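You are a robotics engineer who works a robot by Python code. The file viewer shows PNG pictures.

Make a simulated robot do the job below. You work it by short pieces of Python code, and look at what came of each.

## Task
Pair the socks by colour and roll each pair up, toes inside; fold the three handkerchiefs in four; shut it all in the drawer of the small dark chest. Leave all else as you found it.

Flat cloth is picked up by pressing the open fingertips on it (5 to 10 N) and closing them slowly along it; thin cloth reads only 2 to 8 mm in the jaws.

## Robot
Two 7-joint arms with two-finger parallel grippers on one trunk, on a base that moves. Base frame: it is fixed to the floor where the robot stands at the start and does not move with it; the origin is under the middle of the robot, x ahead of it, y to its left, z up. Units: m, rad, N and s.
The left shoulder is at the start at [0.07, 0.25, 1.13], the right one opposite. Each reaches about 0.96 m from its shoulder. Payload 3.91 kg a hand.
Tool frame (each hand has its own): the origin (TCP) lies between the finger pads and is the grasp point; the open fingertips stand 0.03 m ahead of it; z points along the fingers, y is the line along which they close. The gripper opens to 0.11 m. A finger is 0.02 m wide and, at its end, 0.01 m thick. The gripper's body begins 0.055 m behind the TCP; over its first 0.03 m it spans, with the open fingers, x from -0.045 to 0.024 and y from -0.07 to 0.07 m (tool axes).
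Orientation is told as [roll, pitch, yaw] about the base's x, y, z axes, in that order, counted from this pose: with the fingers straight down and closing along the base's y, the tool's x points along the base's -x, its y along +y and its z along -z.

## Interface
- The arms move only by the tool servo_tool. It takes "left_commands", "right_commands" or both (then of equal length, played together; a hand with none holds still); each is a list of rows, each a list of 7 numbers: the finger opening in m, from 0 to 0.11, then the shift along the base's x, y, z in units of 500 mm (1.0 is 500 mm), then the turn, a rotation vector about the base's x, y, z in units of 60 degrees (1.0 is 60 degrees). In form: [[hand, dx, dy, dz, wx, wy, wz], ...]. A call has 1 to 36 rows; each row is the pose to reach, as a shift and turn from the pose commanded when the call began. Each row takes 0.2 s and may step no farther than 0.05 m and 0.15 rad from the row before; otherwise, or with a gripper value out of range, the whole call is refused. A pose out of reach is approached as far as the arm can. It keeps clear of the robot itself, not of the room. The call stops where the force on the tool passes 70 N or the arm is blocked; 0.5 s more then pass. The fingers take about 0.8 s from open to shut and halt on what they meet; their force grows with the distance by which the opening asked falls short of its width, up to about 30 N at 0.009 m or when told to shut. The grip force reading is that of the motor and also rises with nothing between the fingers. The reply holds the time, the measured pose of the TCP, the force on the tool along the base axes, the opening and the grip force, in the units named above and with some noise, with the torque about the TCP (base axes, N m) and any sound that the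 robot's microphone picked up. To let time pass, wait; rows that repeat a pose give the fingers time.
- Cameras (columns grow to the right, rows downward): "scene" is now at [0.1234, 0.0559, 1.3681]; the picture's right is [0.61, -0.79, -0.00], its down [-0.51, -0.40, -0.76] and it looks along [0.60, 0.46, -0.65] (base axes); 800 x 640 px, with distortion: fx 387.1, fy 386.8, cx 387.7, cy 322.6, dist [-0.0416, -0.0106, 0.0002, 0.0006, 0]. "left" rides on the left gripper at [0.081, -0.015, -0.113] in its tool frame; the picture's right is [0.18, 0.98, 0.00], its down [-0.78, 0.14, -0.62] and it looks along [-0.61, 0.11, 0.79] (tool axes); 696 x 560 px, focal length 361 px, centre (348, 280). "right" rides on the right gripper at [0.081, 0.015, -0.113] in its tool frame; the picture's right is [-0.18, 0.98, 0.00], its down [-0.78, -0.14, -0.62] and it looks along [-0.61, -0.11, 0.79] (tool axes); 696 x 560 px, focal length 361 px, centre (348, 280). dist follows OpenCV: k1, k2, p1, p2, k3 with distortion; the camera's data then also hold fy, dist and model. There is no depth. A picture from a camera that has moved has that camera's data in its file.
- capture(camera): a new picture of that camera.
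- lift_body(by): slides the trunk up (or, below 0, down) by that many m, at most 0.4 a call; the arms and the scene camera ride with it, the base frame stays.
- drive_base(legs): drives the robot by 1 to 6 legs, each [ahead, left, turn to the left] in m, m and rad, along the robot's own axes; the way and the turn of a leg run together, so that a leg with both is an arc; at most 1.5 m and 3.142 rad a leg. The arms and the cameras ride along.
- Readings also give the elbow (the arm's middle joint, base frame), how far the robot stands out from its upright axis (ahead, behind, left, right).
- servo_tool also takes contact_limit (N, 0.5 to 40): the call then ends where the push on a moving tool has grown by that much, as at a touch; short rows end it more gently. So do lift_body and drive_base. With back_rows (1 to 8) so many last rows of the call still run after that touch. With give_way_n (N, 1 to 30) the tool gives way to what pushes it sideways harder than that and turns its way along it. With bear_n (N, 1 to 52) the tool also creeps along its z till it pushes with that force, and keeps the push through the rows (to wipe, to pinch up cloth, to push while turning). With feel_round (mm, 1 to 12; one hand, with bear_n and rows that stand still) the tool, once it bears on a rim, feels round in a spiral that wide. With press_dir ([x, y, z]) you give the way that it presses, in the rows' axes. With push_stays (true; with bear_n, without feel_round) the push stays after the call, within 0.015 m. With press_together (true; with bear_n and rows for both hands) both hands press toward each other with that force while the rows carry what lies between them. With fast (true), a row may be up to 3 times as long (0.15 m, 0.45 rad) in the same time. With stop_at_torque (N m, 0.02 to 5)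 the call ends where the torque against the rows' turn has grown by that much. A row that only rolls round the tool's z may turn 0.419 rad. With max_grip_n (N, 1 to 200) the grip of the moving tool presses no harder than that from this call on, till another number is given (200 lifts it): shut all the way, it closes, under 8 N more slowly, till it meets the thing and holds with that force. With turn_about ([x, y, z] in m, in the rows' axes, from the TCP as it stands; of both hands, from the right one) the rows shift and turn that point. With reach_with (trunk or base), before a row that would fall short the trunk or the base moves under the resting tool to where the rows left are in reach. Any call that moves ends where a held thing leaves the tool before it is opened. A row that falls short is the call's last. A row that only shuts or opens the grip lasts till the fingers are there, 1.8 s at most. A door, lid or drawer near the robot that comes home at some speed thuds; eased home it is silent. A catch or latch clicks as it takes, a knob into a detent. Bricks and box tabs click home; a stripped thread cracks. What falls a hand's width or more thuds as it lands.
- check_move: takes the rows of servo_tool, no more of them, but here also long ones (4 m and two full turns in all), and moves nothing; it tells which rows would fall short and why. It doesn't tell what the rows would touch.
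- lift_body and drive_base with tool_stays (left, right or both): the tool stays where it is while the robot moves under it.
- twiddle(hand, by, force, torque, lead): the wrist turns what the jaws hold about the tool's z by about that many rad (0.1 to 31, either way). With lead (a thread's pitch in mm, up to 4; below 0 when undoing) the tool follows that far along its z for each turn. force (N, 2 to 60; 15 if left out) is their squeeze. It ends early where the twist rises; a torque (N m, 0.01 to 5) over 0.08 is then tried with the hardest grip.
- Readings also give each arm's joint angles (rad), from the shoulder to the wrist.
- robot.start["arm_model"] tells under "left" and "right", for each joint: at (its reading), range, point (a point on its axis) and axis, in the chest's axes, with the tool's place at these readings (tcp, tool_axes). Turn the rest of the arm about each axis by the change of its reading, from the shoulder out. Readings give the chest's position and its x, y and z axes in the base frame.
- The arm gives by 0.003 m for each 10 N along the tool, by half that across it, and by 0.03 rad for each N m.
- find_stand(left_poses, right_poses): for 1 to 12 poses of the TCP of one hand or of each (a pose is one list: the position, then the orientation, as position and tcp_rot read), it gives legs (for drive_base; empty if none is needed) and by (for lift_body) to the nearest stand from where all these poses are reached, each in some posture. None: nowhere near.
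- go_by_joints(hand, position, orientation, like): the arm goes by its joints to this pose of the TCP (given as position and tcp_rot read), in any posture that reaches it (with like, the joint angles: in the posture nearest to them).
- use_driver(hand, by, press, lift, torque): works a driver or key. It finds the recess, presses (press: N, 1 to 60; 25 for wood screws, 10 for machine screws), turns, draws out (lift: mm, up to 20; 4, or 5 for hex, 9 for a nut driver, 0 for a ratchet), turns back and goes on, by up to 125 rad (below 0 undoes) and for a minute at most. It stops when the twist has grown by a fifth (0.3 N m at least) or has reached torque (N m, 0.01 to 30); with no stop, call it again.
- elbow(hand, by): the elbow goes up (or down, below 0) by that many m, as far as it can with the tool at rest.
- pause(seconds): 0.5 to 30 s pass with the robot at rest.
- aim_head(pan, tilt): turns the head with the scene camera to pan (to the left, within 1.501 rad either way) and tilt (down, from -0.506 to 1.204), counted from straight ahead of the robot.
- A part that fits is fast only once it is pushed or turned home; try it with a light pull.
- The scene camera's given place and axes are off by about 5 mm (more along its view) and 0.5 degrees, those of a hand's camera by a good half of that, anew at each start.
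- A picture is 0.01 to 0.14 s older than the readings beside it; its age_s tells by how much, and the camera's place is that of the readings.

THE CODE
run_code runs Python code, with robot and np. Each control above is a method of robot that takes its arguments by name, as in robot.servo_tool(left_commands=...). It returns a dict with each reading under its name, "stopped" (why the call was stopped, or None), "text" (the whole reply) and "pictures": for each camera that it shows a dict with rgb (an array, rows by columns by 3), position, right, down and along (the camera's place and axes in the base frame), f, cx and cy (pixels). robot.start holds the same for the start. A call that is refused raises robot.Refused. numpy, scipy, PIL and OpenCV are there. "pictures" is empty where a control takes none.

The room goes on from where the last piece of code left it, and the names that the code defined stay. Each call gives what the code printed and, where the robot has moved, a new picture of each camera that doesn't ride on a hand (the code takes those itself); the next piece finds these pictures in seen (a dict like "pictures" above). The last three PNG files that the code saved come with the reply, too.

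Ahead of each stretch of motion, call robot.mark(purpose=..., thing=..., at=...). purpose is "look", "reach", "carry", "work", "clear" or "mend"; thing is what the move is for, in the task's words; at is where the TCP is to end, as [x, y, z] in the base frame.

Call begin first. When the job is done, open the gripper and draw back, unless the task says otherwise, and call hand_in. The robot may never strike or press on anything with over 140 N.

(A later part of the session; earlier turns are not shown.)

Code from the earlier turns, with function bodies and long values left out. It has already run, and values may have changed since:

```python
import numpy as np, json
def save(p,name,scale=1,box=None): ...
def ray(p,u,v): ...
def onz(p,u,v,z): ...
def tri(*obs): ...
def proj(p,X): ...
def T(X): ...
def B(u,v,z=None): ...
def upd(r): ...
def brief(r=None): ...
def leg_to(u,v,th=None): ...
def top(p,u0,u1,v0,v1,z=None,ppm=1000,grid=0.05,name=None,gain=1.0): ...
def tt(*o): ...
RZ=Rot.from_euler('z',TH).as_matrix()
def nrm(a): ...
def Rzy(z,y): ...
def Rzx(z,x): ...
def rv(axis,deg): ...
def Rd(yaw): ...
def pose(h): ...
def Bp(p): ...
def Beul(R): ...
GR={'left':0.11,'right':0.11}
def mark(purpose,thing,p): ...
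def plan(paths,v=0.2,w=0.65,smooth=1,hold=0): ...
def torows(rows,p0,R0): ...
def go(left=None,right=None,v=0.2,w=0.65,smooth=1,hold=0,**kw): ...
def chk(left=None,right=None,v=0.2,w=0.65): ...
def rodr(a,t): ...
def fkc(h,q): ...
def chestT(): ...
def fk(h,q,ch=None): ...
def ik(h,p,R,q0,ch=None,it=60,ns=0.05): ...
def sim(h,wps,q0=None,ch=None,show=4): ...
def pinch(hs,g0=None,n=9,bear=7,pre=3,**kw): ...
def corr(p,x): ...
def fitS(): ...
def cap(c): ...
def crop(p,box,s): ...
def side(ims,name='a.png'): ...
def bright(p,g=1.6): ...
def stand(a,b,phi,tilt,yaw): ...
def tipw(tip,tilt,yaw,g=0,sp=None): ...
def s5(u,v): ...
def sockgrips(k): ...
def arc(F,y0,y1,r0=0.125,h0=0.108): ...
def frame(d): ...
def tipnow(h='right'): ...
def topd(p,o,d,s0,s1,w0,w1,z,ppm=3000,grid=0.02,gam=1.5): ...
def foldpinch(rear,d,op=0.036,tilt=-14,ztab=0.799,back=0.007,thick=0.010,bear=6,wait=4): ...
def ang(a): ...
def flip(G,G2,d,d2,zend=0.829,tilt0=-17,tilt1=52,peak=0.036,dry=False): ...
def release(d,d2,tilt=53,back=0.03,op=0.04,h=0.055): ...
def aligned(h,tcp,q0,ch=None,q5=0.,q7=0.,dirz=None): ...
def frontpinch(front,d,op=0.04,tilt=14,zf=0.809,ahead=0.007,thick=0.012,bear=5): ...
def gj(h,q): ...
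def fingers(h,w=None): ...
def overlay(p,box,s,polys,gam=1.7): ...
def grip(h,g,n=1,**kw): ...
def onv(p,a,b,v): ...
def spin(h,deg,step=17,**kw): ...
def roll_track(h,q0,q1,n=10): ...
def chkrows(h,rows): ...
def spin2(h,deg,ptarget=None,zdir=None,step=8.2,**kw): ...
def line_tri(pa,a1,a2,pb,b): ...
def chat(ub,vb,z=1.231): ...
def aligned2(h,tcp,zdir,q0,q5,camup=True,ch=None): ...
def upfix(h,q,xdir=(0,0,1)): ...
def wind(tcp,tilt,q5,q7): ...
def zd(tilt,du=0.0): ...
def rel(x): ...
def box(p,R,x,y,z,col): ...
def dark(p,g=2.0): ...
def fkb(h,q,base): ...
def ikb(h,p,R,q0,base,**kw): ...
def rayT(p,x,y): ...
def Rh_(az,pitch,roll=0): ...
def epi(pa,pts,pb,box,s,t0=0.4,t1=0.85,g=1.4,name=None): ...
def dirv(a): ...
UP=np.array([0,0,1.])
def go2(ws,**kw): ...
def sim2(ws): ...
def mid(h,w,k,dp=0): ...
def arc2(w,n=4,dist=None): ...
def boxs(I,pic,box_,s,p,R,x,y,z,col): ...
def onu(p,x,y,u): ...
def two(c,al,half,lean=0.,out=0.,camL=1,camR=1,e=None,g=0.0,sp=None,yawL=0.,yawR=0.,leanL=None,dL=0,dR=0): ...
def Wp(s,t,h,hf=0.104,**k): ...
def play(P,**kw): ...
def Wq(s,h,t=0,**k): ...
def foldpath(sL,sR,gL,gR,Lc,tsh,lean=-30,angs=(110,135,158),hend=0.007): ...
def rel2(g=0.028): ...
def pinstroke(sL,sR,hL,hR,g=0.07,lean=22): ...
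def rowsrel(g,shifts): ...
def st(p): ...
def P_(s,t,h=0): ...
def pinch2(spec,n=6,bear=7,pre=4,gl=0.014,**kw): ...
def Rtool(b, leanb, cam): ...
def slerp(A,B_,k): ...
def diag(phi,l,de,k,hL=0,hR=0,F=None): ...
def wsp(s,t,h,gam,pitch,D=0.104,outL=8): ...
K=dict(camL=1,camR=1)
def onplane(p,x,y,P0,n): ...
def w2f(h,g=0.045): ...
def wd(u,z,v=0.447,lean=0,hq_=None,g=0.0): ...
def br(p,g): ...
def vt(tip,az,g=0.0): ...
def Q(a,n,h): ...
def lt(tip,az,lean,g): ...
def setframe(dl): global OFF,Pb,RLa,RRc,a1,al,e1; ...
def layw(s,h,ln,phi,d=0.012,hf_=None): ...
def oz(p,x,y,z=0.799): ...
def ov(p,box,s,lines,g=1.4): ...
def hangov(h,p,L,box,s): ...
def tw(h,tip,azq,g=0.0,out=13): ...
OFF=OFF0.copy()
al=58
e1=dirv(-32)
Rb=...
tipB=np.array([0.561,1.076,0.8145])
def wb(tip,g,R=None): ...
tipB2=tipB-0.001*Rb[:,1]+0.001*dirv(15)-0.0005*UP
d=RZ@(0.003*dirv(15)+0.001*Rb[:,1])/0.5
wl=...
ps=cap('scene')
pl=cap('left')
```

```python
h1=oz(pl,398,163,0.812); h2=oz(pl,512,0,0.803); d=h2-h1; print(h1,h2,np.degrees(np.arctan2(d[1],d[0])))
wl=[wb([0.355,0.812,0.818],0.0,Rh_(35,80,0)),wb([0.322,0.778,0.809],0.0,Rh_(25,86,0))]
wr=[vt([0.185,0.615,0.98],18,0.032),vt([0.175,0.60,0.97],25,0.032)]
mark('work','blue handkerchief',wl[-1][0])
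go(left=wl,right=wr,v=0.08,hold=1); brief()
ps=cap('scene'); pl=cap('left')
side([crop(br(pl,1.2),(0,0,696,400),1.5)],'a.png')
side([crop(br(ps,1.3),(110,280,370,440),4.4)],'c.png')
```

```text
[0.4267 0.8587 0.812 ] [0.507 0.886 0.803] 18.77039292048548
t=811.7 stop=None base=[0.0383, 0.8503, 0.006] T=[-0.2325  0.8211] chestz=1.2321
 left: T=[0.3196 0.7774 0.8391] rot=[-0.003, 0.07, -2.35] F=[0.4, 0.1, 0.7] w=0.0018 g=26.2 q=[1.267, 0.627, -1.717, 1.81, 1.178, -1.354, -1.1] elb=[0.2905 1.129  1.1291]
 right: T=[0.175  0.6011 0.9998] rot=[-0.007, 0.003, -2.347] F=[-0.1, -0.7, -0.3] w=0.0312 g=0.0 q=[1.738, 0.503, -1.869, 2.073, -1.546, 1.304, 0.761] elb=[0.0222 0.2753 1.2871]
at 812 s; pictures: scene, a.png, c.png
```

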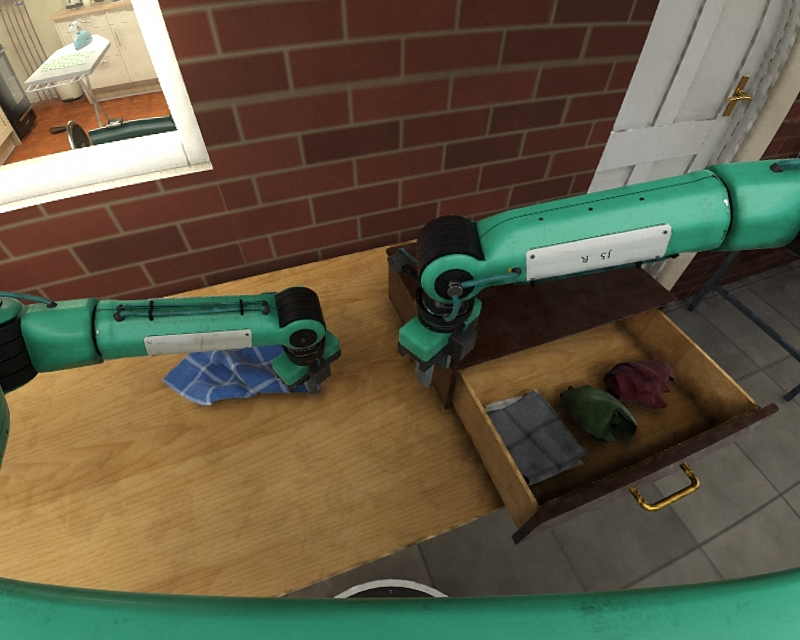

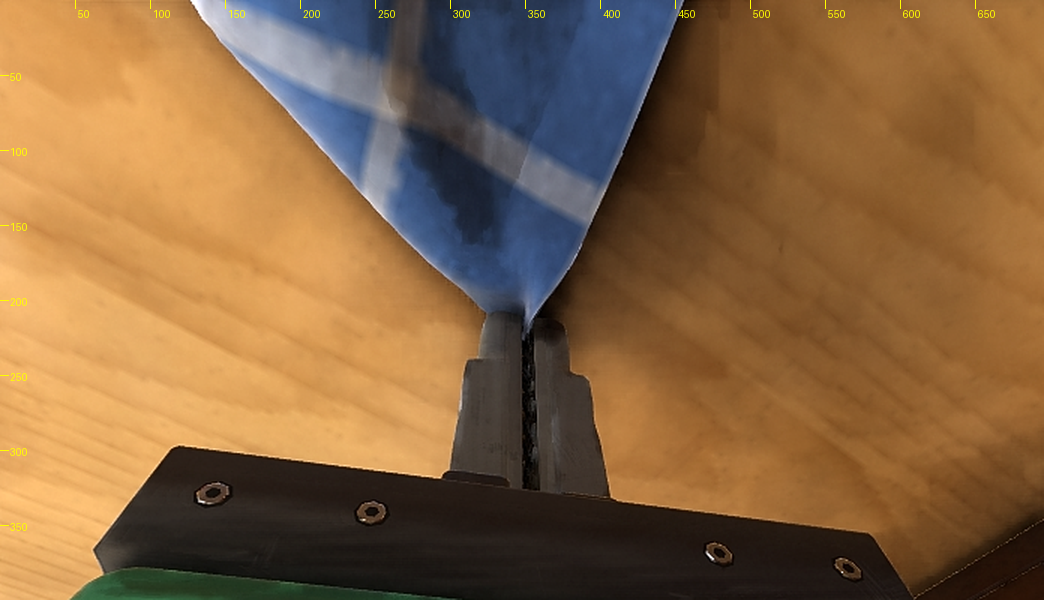

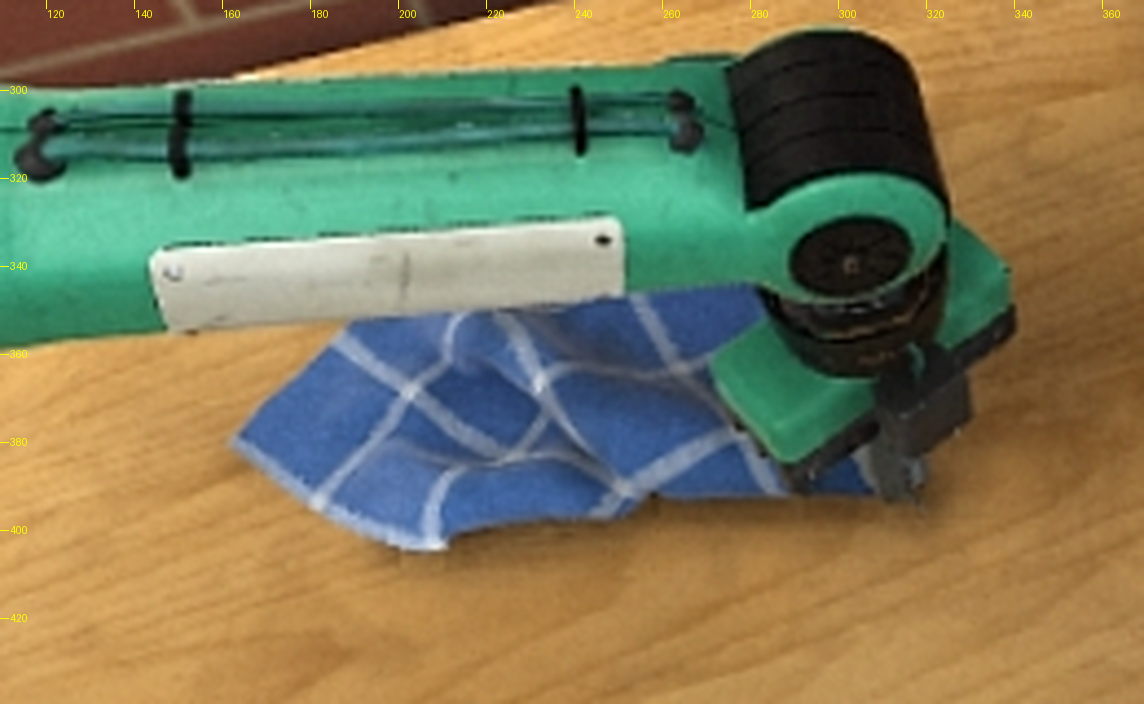

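```python
p,R=pose('left')
mark('clear','blue handkerchief',p+0.045*UP)
go(left=[(p+0.002*UP,R,0.014,0.03),(p+0.008*UP-0.002*dirv(115),R,0.026,0.03),(p+0.045*UP,R,0.03,0.1)],smooth=0)
wl=[vt([0.45,0.835,0.885],22,0.032),vt([0.545,0.865,0.865],20,0.032)]
wr=[vt([0.22,0.66,0.93],24,0.032),vt([0.312,0.772,0.85],20,0.032)]
sim('left',wl); sim('right',wr)
mark('reach','blue handkerchief',wl[-1][0])
go(left=wl,right=wr,v=0.16,hold=1); brief()
ps=cap('scene'); pl=cap('left'); pr=cap('right')
side([crop(br(pl,1.2),(0,0,696,400),1),crop(br(pr,1.2),(0,0,696,400),1)],'a.png')
side([crop(br(ps,1.3),(130,280,390,440),4.4)],'c.png')
```

```text
[0.45  0.835 0.915] q [ 1.38  0.73 -1.62  1.54  1.43 -1.39 -1.59] err 0.000 0.00 elb [0.29 1.16 1.17]
   [0.545 0.865 0.895] q [ 1.35  0.64 -1.59  1.16  1.47 -1.37 -1.92] err 0.000 0.00 elb [0.3  1.13 1.16]
   [0.22 0.66 0.96] q [ 1.64  0.3  -1.86  1.87 -1.59  1.3   0.8 ] err 0.000 0.00 elb [0.08 0.33 1.25]
   [0.312 0.772 0.88 ] q [ 1.44 -0.06 -1.84  1.36 -1.65  1.29  0.75] err 0.000 0.00 elb [0.13 0.46 1.18]
t=816.2 stop=None base=[0.0383, 0.8503, 0.006] T=[-0.2325  0.8211] chestz=1.2285
 left: T=[0.5454 0.8657 0.8943] rot=[-0.002, 0.003, -2.44] F=[0.4, -0.4, -0.2] w=0.0306 g=0.1 q=[1.377, 0.653, -1.609, 1.192, 1.475, -1.367, -1.895] elb=[0.2975 1.1361 1.1641]
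 right: T=[0.3118 0.7726 0.8798] rot=[0.007, 0.0, -2.437] F=[-0.1, -0.6, 0.0] w=0.0312 g=0.0 q=[1.508, -0.066, -1.911, 1.388, -1.583, 1.232, 0.77] elb=[0.1364 0.4686 1.1971]
at 816 s; pictures: scene, a.png, c.png
```

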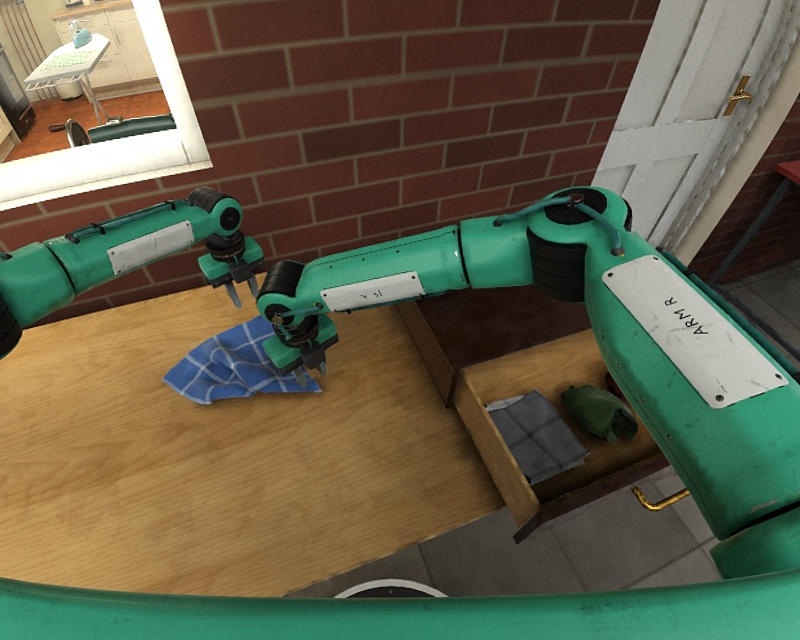

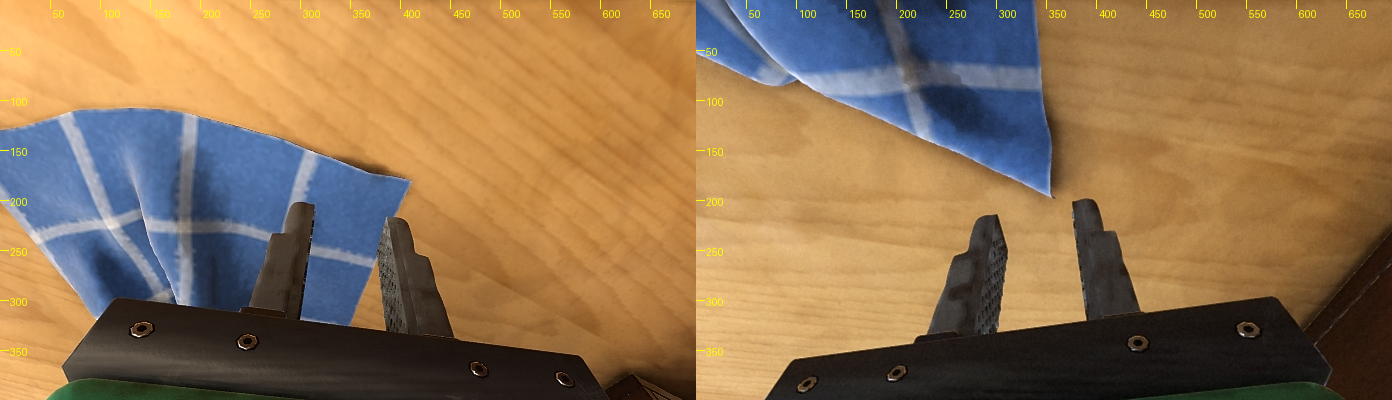

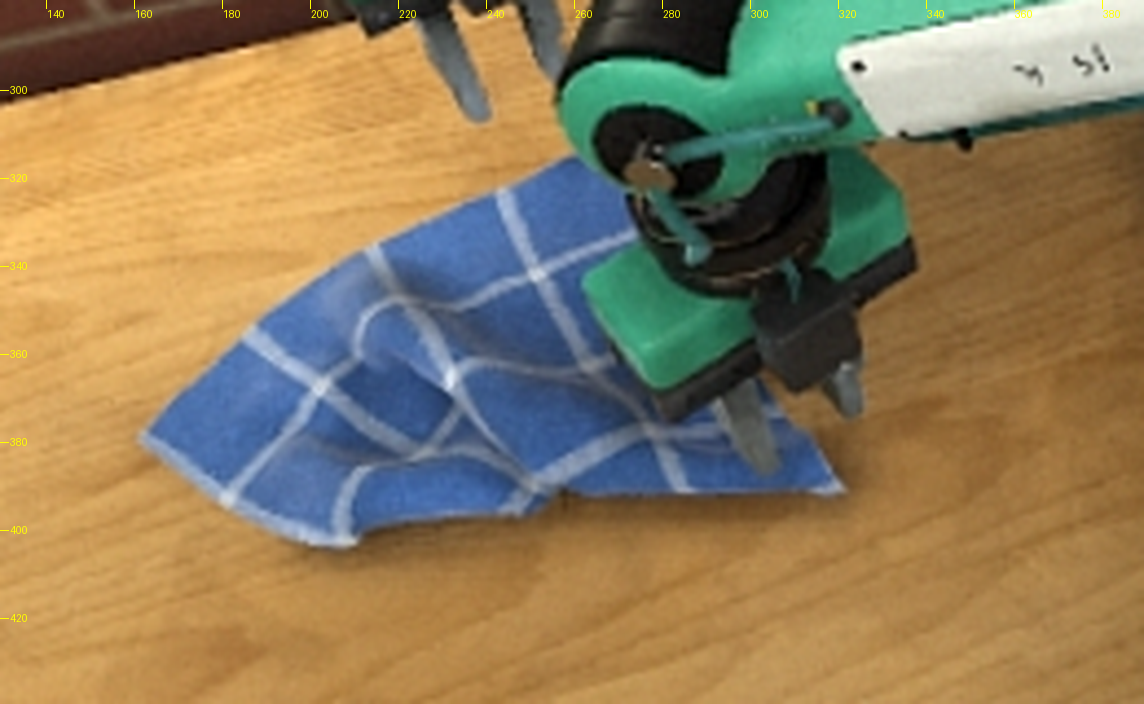

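```python
P2=oz(pl,411,180); P2b=oz(pl,376,263); P2c=oz(pl,352,325); P2s=oz(pl,313,152)
P1=oz(pr,354,198,0.802); P1b=oz(pr,344,88,0.801); P1c=oz(pr,337,0,0.80); P1m=oz(pr,355,140,0.805)
az=lambda d: np.degrees(np.arctan2(d[1],d[0]))
print(P2,P2b,P2c,az(P2-P2b),az(P2-P2c),az(P2s-P2)); print(P1,P1m,P1b,P1c,az(P1b-P1),az(P1c-P1))
print(tt((ps,321.5,391),(pr,354,198)), np.linalg.norm(P2+OFF-P1))
side([crop(br(pl,1.2),(280,120,440,280),4),crop(br(pr,1.3),(220,60,400,240),3.6)],'a.png')
```

```text
[0.5611 0.8317 0.799 ] [0.4993 0.8167 0.799 ] [0.4381 0.8001 0.799 ] 13.642363761673042 14.392195553938118 104.19312154760699
[0.3058 0.7654 0.802 ] [0.3385 0.7709 0.805 ] [0.3601 0.7802 0.801 ] [0.3923 0.7886 0.8   ] 15.313259396923428 15.049260744374504
(array([0.3084, 0.7647, 0.8074]), [0.0012, 0.0012]) 0.2528671428355409
at 816 s; pictures: a.png
```

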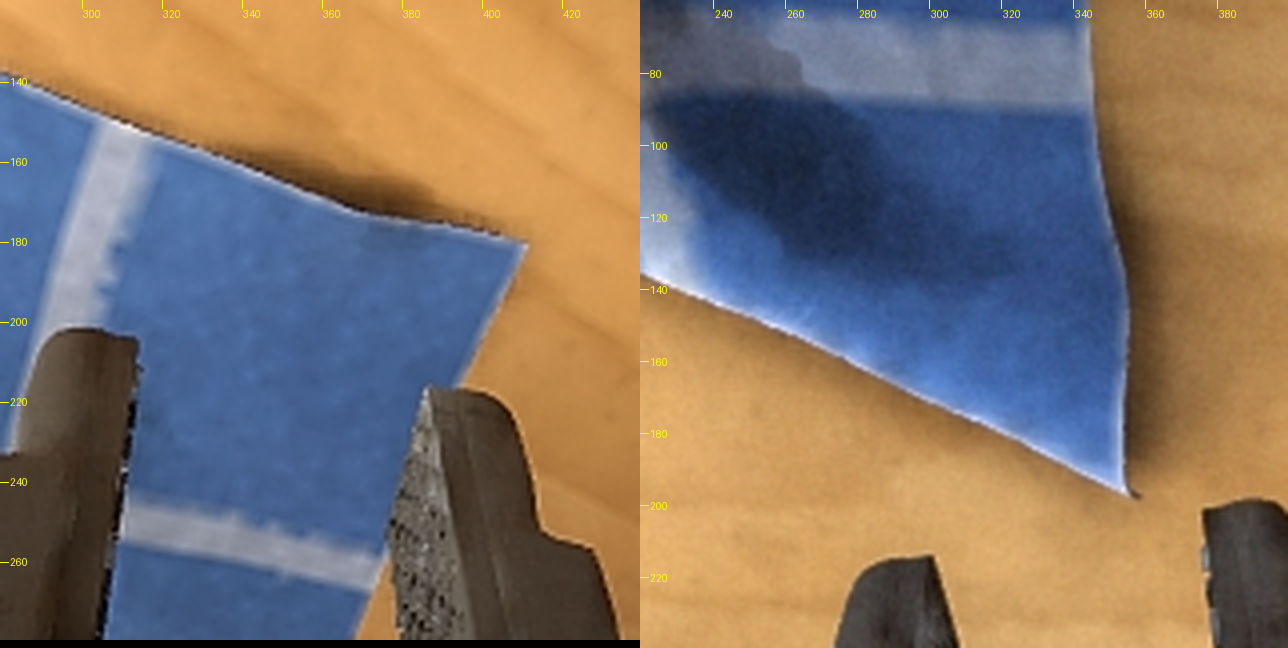

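```python
ab=dirv(14.7); nb=dirv(104.7)
tl=np.array([0.5611,0.8317,0.801])-0.013*ab+0.005*nb
tr=np.array([0.307,0.7645,0.803])+0.017*ab+0.004*nb
mark('reach','blue handkerchief',tl+0.028*UP)
go(left=[vt(tl+0.014*UP,14.7,0.03),vt(tl,14.7,0.03)+(0.04,)],right=[vt(tr+0.016*UP,14.7,0.03),vt(tr,14.7,0.03)+(0.04,)],v=0.1,hold=1)
pl=cap('left'); pr=cap('right')
side([crop(br(pl,1.2),(200,100,500,330),2),crop(br(pr,1.3),(200,100,500,330),2)],'a.png'); brief()
```

```text
t=817.9 stop=None base=[0.0383, 0.8503, 0.006] T=[-0.2325  0.8211] chestz=1.2318
 left: T=[0.5469 0.8321 0.8313] rot=[0.002, 0.002, -2.531] F=[0.6, -0.4, 0.0] w=0.0306 g=0.0 q=[1.295, 0.536, -1.63, 1.044, 1.456, -1.274, -2.004] elb=[0.3002 1.0912 1.1341]
 right: T=[0.3233 0.7723 0.8333] rot=[-0.005, -0.002, -2.54] F=[0.1, -0.1, 0.0] w=0.0312 g=0.0 q=[1.422, -0.096, -1.946, 1.274, -1.613, 1.18, 0.813] elb=[0.1348 0.4822 1.166 ]
at 818 s; pictures: scene, a.png
```

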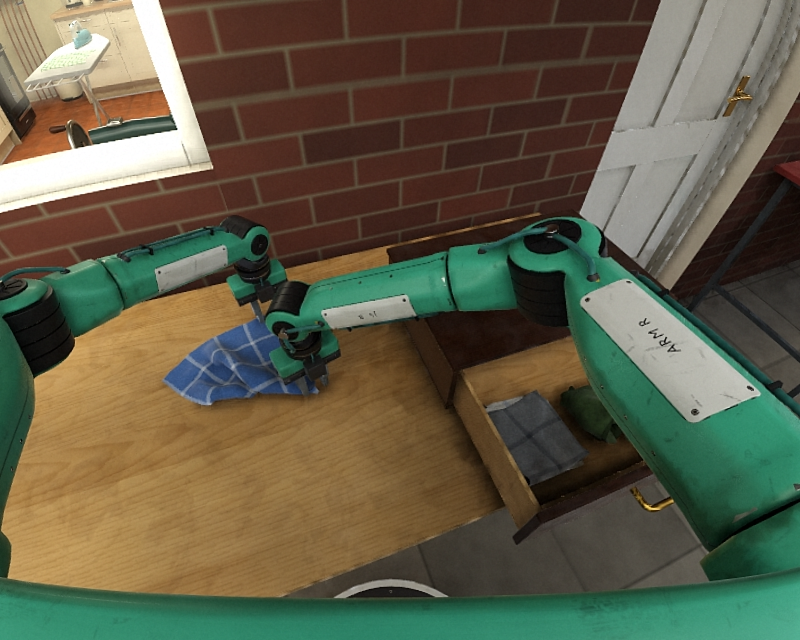

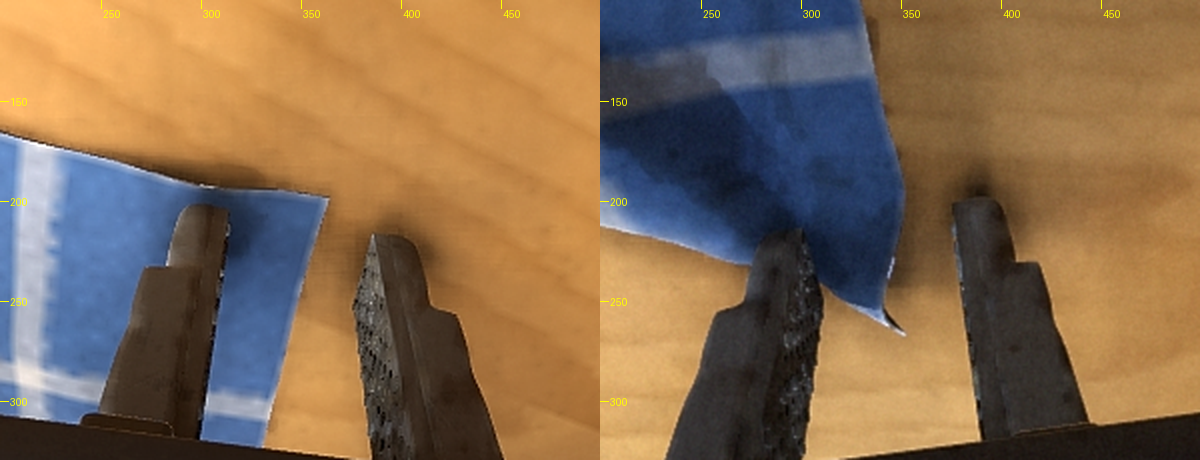

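```python
r=pinch2({'left':[0,0,0],'right':[0,0,0]},n=4,bear=7,pre=3,max_grip_n=26); brief()
pl=cap('left'); pr=cap('right')
side([crop(br(pl,1.2),(200,100,500,330),2),crop(br(pr,1.3),(200,100,500,330),2)],'a.png')
tL=tipnow('left')+OFF; tR=tipnow('right'); print(tL,tR,np.linalg.norm(tL-tR),az(tL-tR))
```

```text
t=825.5 stop=None base=[0.0383, 0.8503, 0.006] T=[-0.2325  0.8211] chestz=1.2321
 left: T=[0.5468 0.8321 0.8278] rot=[0.007, 0.004, -2.539] F=[1.2, 0.4, 8.2] w=0.0006 g=0.4 q=[1.285, 0.531, -1.625, 1.031, 1.454, -1.265, -2.023] elb=[0.299  1.0909 1.1311]
 right: T=[0.3223 0.7714 0.8289] rot=[-0.005, 0.002, -2.536] F=[-0.4, -1.2, 5.1] w=0.0018 g=29.6 q=[1.414, -0.098, -1.95, 1.267, -1.62, 1.173, 0.806] elb=[0.1338 0.4825 1.163 ]
[0.5364 0.8289 0.7998] [0.3224 0.7716 0.7989] 0.22162424537603534 14.987253747574954
at 826 s; pictures: scene, a.png
```

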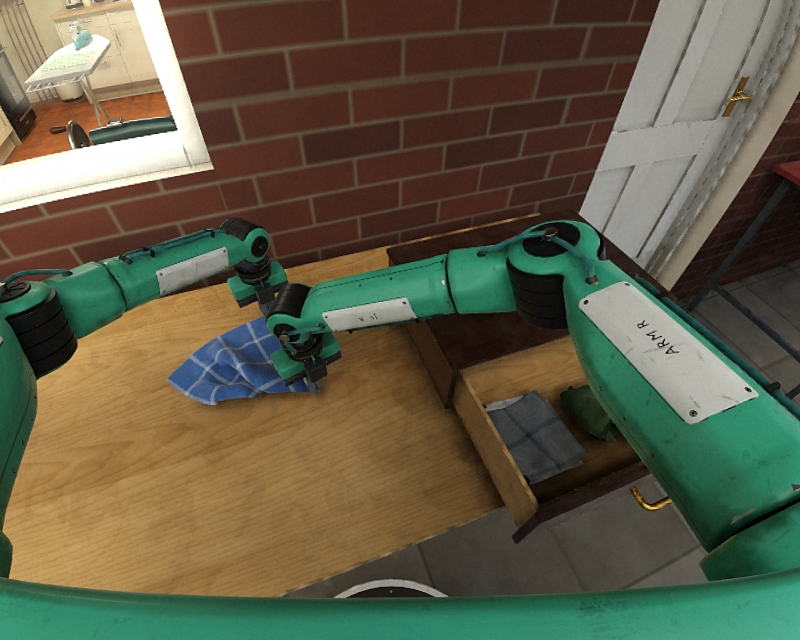

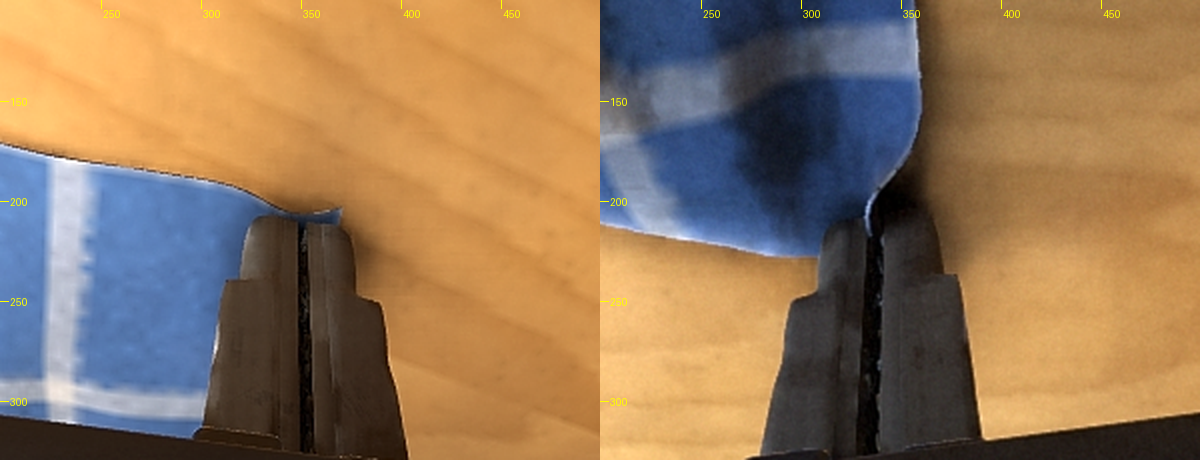

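```python
P2=oz(pl,370,203,0.80); print(P2,(P2-tipnow('left'))@nb,(P2-tipnow('left'))@ab)
tp=tipnow('left'); tl=np.r_[P2[:2],0.802]-0.012*ab+0.017*nb
mark('mend','blue handkerchief',tl+0.028*UP)
go(left=[vt(tp+0.010*UP,14.7,0.0),vt(tl+0.007*UP,14.7,0.026),vt(tl+0.001*UP,14.7,0.026)+(0.03,)],v=0.04,smooth=0,hold=1); brief()
pl=cap('left')
side([crop(br(pl,1.2),(200,100,500,330),3)],'a.png')
```

```text
[0.5632 0.8295 0.8   ] -0.006441410579907969 0.015114539027489061
t=826.9 stop=None base=[0.0383, 0.8503, 0.006] T=[-0.2325  0.8211] chestz=1.232
 left: T=[0.5465 0.8437 0.8299] rot=[-0.003, -0.002, -2.527] F=[0.5, -0.6, 0.1] w=0.0258 g=0.0 q=[1.285, 0.553, -1.62, 1.051, 1.452, -1.279, -2.014] elb=[0.298  1.0997 1.1322]
 right: T=[0.3227 0.7715 0.8288] rot=[-0.005, 0.002, -2.536] F=[-0.6, -1.2, 6.4] w=0.0018 g=29.7 q=[1.414, -0.096, -1.95, 1.271, -1.62, 1.173, 0.808] elb=[0.1338 0.4825 1.163 ]
at 827 s; pictures: scene, a.png
```

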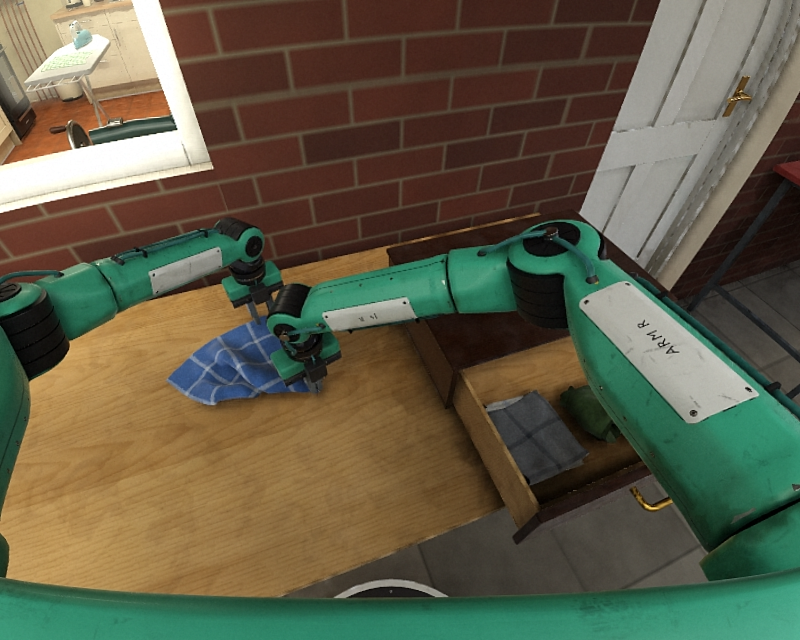

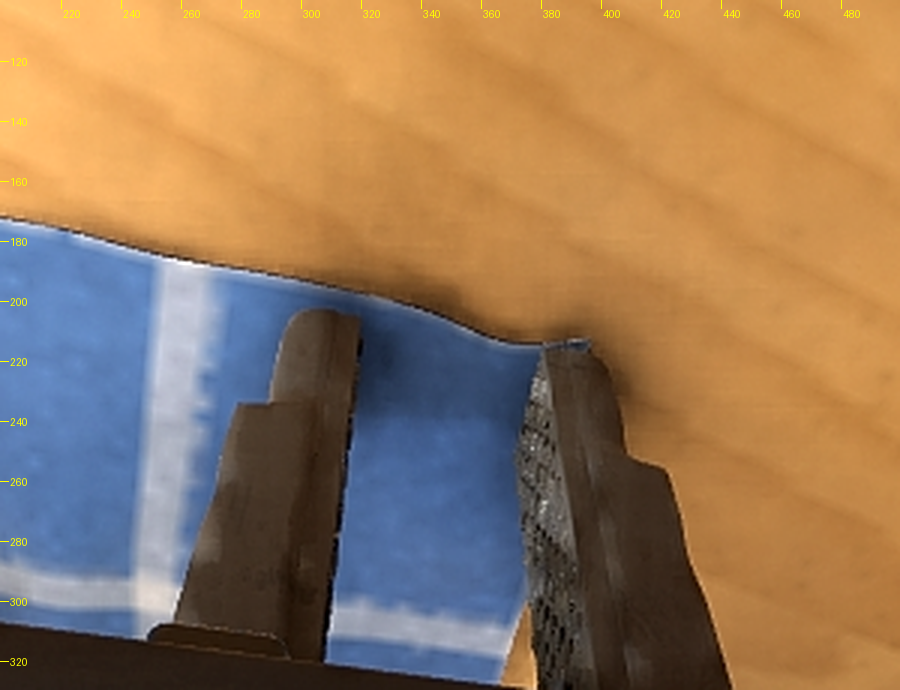

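```python
r=pinch2({'left':[0,0,0]},n=3,bear=7,pre=3,max_grip_n=26); brief()
pl=cap('left'); pr=cap('right')
side([crop(br(pl,1.2),(200,100,500,330),2),crop(br(pr,1.3),(200,100,500,330),2)],'a.png')
tL=tipnow('left')+OFF; tR=tipnow('right'); print(tL,tR,np.linalg.norm(tL-tR),az(tL-tR))
```

```text
t=830.0 stop=None base=[0.0383, 0.8503, 0.006] T=[-0.2325  0.8211] chestz=1.232
 left: T=[0.5474 0.8431 0.8279] rot=[-0.002, -0.007, -2.527] F=[-0.5, 0.2, 6.3] w=0.0018 g=25.0 q=[1.278, 0.546, -1.613, 1.033, 1.454, -1.279, -2.025] elb=[0.2983 1.0974 1.13  ]
 right: T=[0.3226 0.7715 0.8288] rot=[-0.005, 0.002, -2.536] F=[-0.6, -0.9, 6.5] w=0.0018 g=30.0 q=[1.414, -0.098, -1.95, 1.267, -1.62, 1.173, 0.806] elb=[0.1338 0.4825 1.163 ]
[0.5367 0.8401 0.7999] [0.3226 0.7716 0.7988] 0.22482877713918303 17.743726227137397
at 830 s; pictures: scene, a.png
```

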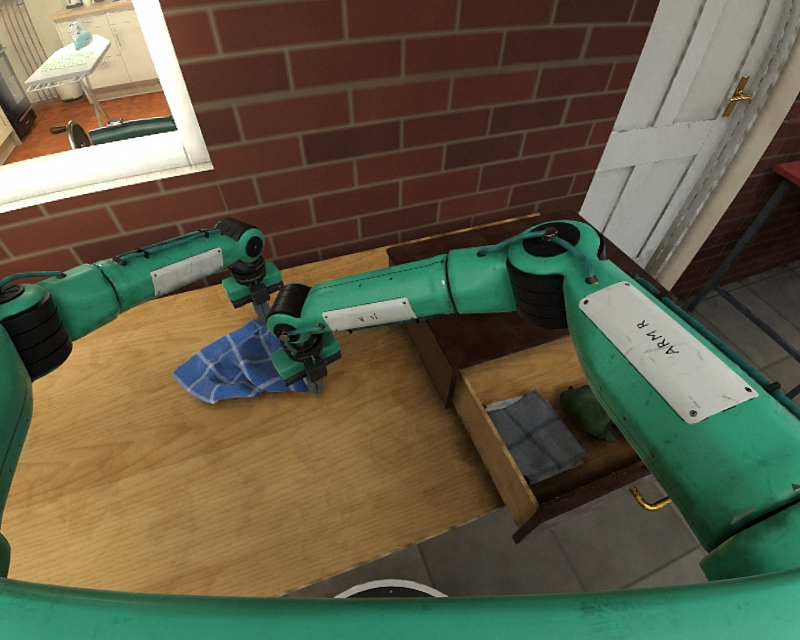

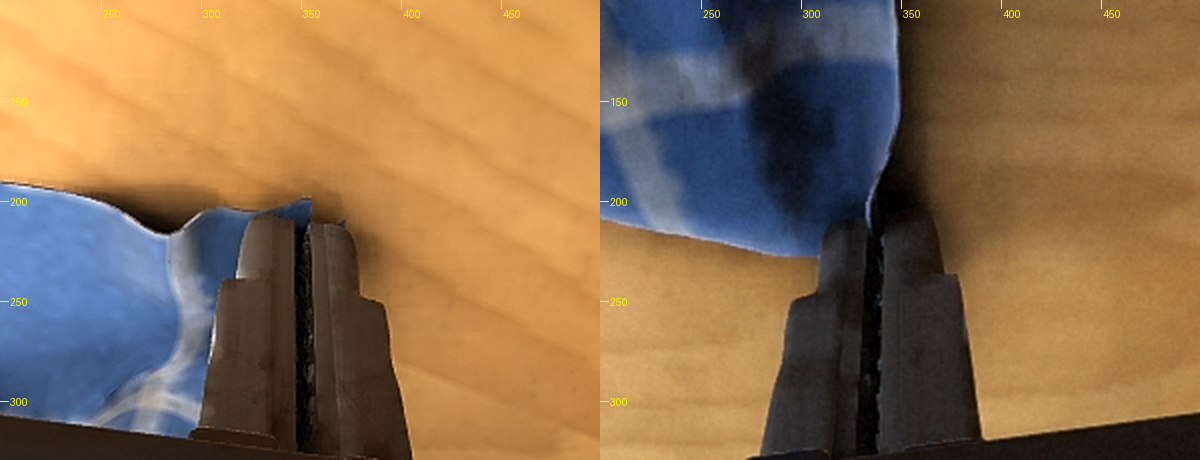

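```python
ws=[two([0.43,0.806,0.84],18,0.1125,dL=-0.003*UP,**K),two([0.42,0.785,0.95],34,0.1135,dL=-0.01*UP,**K),two(P_(0.257,-0.025,0.28),al,0.115,dL=-0.013*UP,**K)]
mark('work','blue handkerchief',ws[-1]['right'][0])
go2(ws,v=0.13,w=0.5,hold=2); brief()
ps=cap('scene'); pl=cap('left'); pr=cap('right')
side([crop(br(pl,1.3),(100,0,696,400),1),crop(br(pr,1.3),(100,0,696,400),1)],'a.png')
side([crop(br(ps,1.4),(200,130,480,420),3.4)],'b.png')
```

```text
t=833.5 stop=None base=[0.0383, 0.8503, 0.006] T=[-0.2325  0.8211] chestz=1.2321
 left: T=[0.466  0.8137 1.0896] rot=[-0.007, 0.001, -1.778] F=[0.7, -0.6, -0.4] w=0.0018 g=25.1 q=[1.609, 0.682, -1.497, 1.51, 1.593, -1.674, -0.958] elb=[0.2997 1.145  1.2459]
 right: T=[0.3345 0.6156 1.105 ] rot=[-0.002, -0.002, -1.777] F=[0.1, -0.1, -0.3] w=0.0018 g=30.0 q=[1.789, 0.278, -1.702, 1.513, -1.36, 1.515, -0.14] elb=[0.0751 0.3464 1.3151]
at 835 s; pictures: scene, a.png, b.png
```

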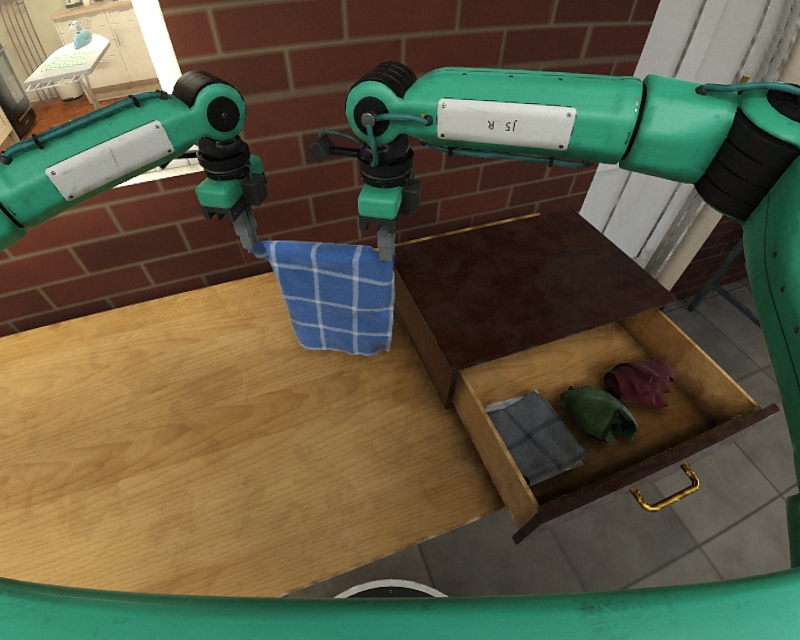

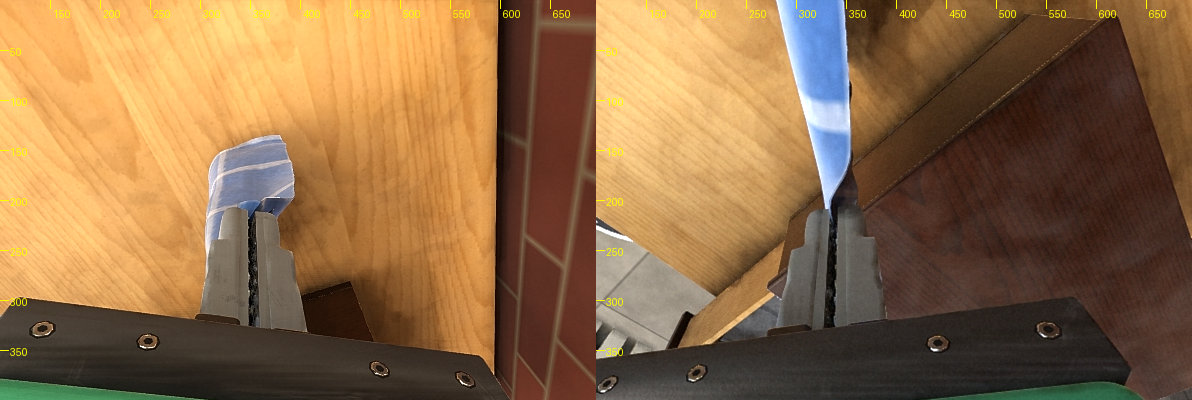

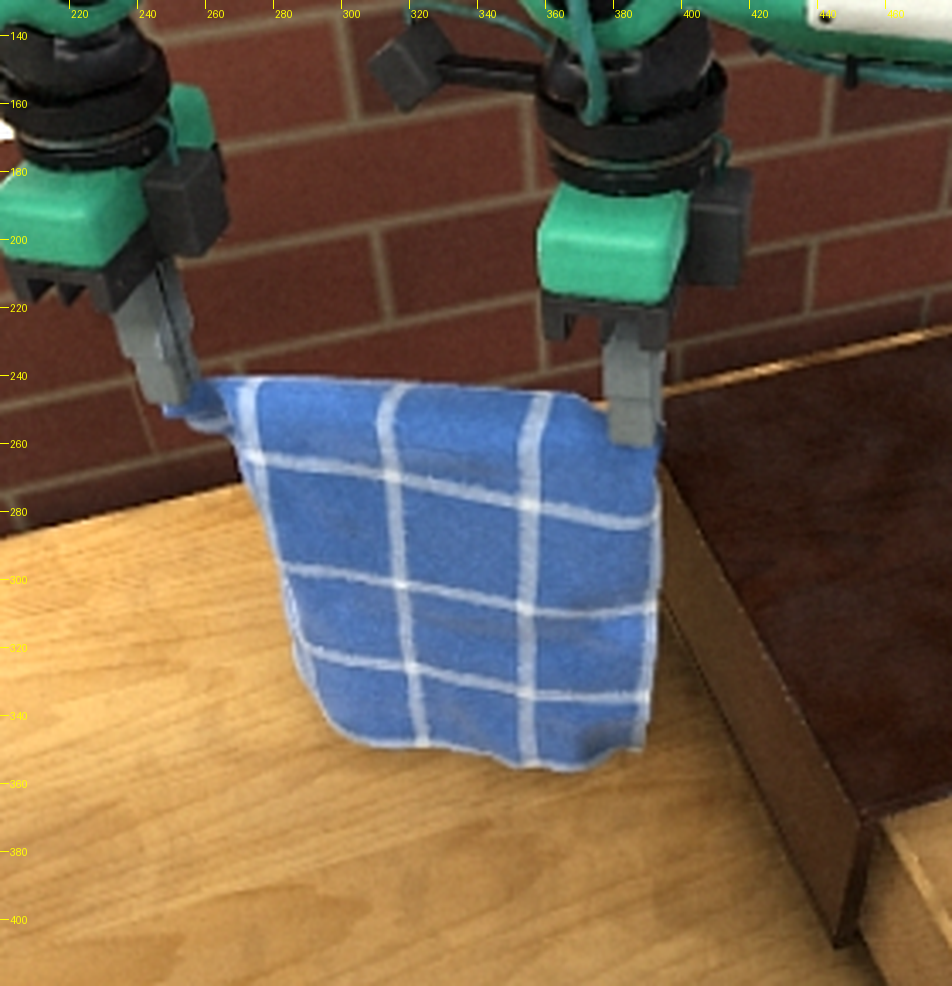

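```python
for nm,xy in dict(bot2=(324,348),bot3=(355,355),botR=(388,350),s1=(315,269),s3=(321,326)).items():
    X=onplane(ps,*xy,P_(0.257,0,0),e1); print(nm,np.round(st(X),3))
t0=-0.02; hf=0.117
def layt(s,h,ln,phi,d=0.013):
    return two(P_(s,t0,h),al,hf,lean=ln,dL=d*(-np.cos(np.radians(phi))*UP+np.sin(np.radians(phi))*e1),**K)
L_=[(0.257,0.25,0,0),(0.205,0.217,0,5),(0.14,0.154,-3,12),(0.078,0.092,-7,25),(0.028,0.046,-12,50),(-0.003,0.021,-15,75),(-0.022,0.011,-16,88)]
ws=[layt(*x) for x in L_]
r=robot.check_move(left_commands=torows([w['left'][:3] for w in ws],*pose('left')),right_commands=torows([w['right'][:3] for w in ws],*pose('right'))); print(r['text'][:400])
if 'every row' in r['text']:
    mark('work','blue handkerchief',ws[-1]['right'][0])
    go2(ws,v=0.16,hold=1); brief()
    ps=cap('scene'); pl=cap('left'); pr=cap('right')
    side([crop(br(pl,1.2),(0,0,696,400),1),crop(br(pr,1.2),(0,0,696,400),1)],'a.png')
    side([crop(br(ps,1.3),(160,320,440,540),4)],'b.png')
```

```text
bot2 [ 0.257 -0.002  0.014]
bot3 [ 0.257 -0.068  0.007]
botR [ 0.257 -0.138  0.042]
s1 [ 0.257 -0.016  0.233]
s3 [ 0.257 -0.005  0.085]
every row is in reach
t=839.2 stop=None base=[0.0383, 0.8503, 0.006] T=[-0.2325  0.8211] chestz=1.2321
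 left: T=[0.2375 0.9645 0.8349] rot=[0.283, 0.005, -1.778] F=[0.1, -1.6, -0.3] w=0.0018 g=24.8 q=[1.07, 1.229, -1.759, 2.313, 0.7, -1.086, -0.468] elb=[0.1661 1.3346 1.1561]
 right: T=[0.0909 0.7695 0.8382] rot=[0.285, 0.001, -1.78] F=[-0.2, 0.8, -0.4] w=0.0018 g=29.9 q=[1.431, -0.063, -2.103, 2.056, -2.149, 1.412, 0.932] elb=[0.1318 0.4682 1.1669]
at 839 s; pictures: scene, a.png, b.png
```

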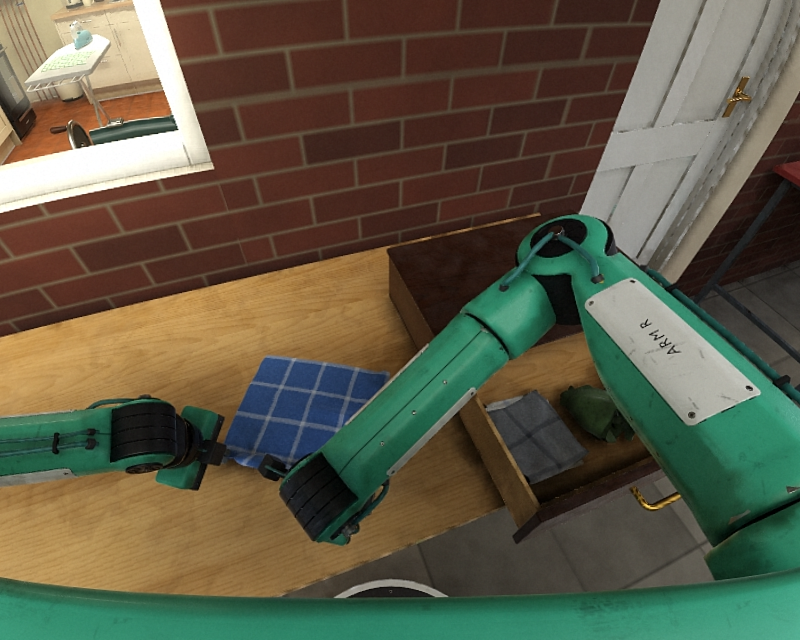

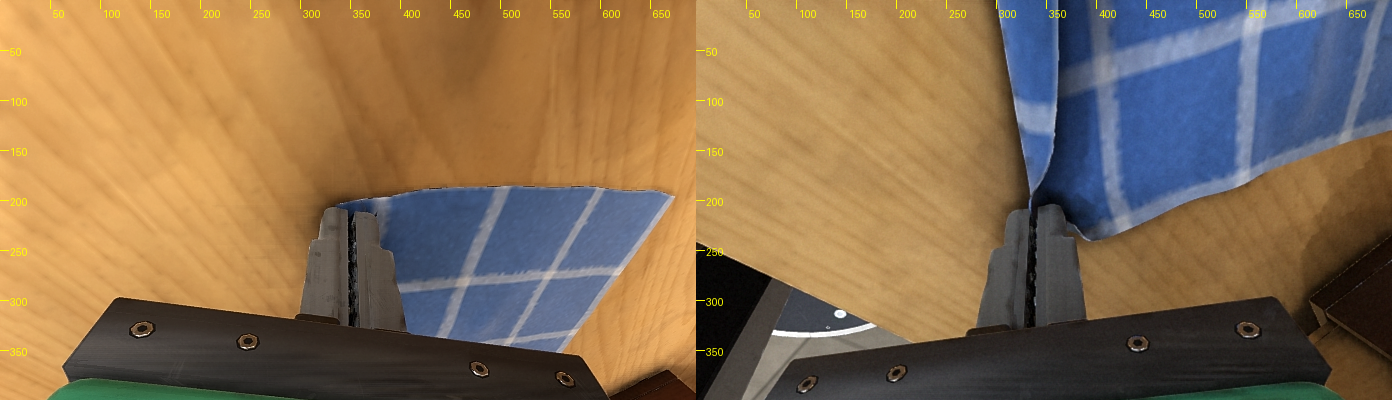

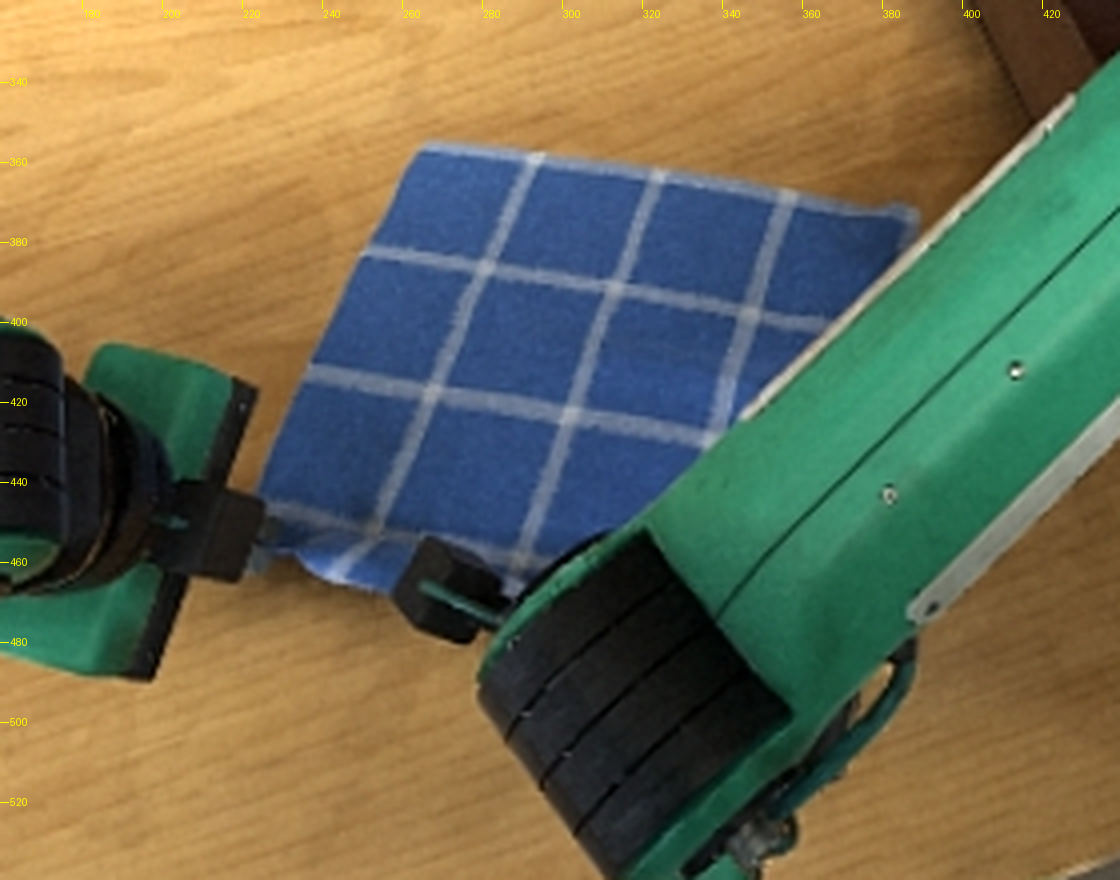

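```python
W={}
for h in('left','right'):
    p,R=pose(h); W[h]=[(p-0.003*e1,R,0.010,0.02),(p-0.009*e1-0.001*UP,R,0.02,0.02)]
mark('clear','blue handkerchief',W['right'][-1][0])
go(left=W['left'],right=W['right'],smooth=0,hold=1); brief()
ps=cap('scene'); pl=cap('left'); pr=cap('right')
side([crop(br(pl,1.4),(250,130,500,380),2.4),crop(br(pr,1.3),(230,0,480,280),2.4)],'a.png')
side([crop(br(ps,1.5),(200,420,300,490),9)],'b.png')
```

```text
t=840.2 stop=None base=[0.0383, 0.8503, 0.006] T=[-0.2325  0.8211] chestz=1.2323
 left: T=[0.2296 0.9694 0.8335] rot=[0.279, 0.004, -1.778] F=[0.1, -0.3, -0.2] w=0.0198 g=0.0 q=[1.058, 1.244, -1.765, 2.328, 0.682, -1.082, -0.461] elb=[0.161  1.3387 1.157 ]
 right: T=[0.083  0.7743 0.8365] rot=[0.281, 0.0, -1.781] F=[0.1, -0.3, -0.6] w=0.0198 g=0.1 q=[1.429, -0.084, -2.112, 2.061, -2.147, 1.414, 0.956] elb=[0.1333 0.4752 1.1659]
at 840 s; pictures: scene, a.png, b.png
```

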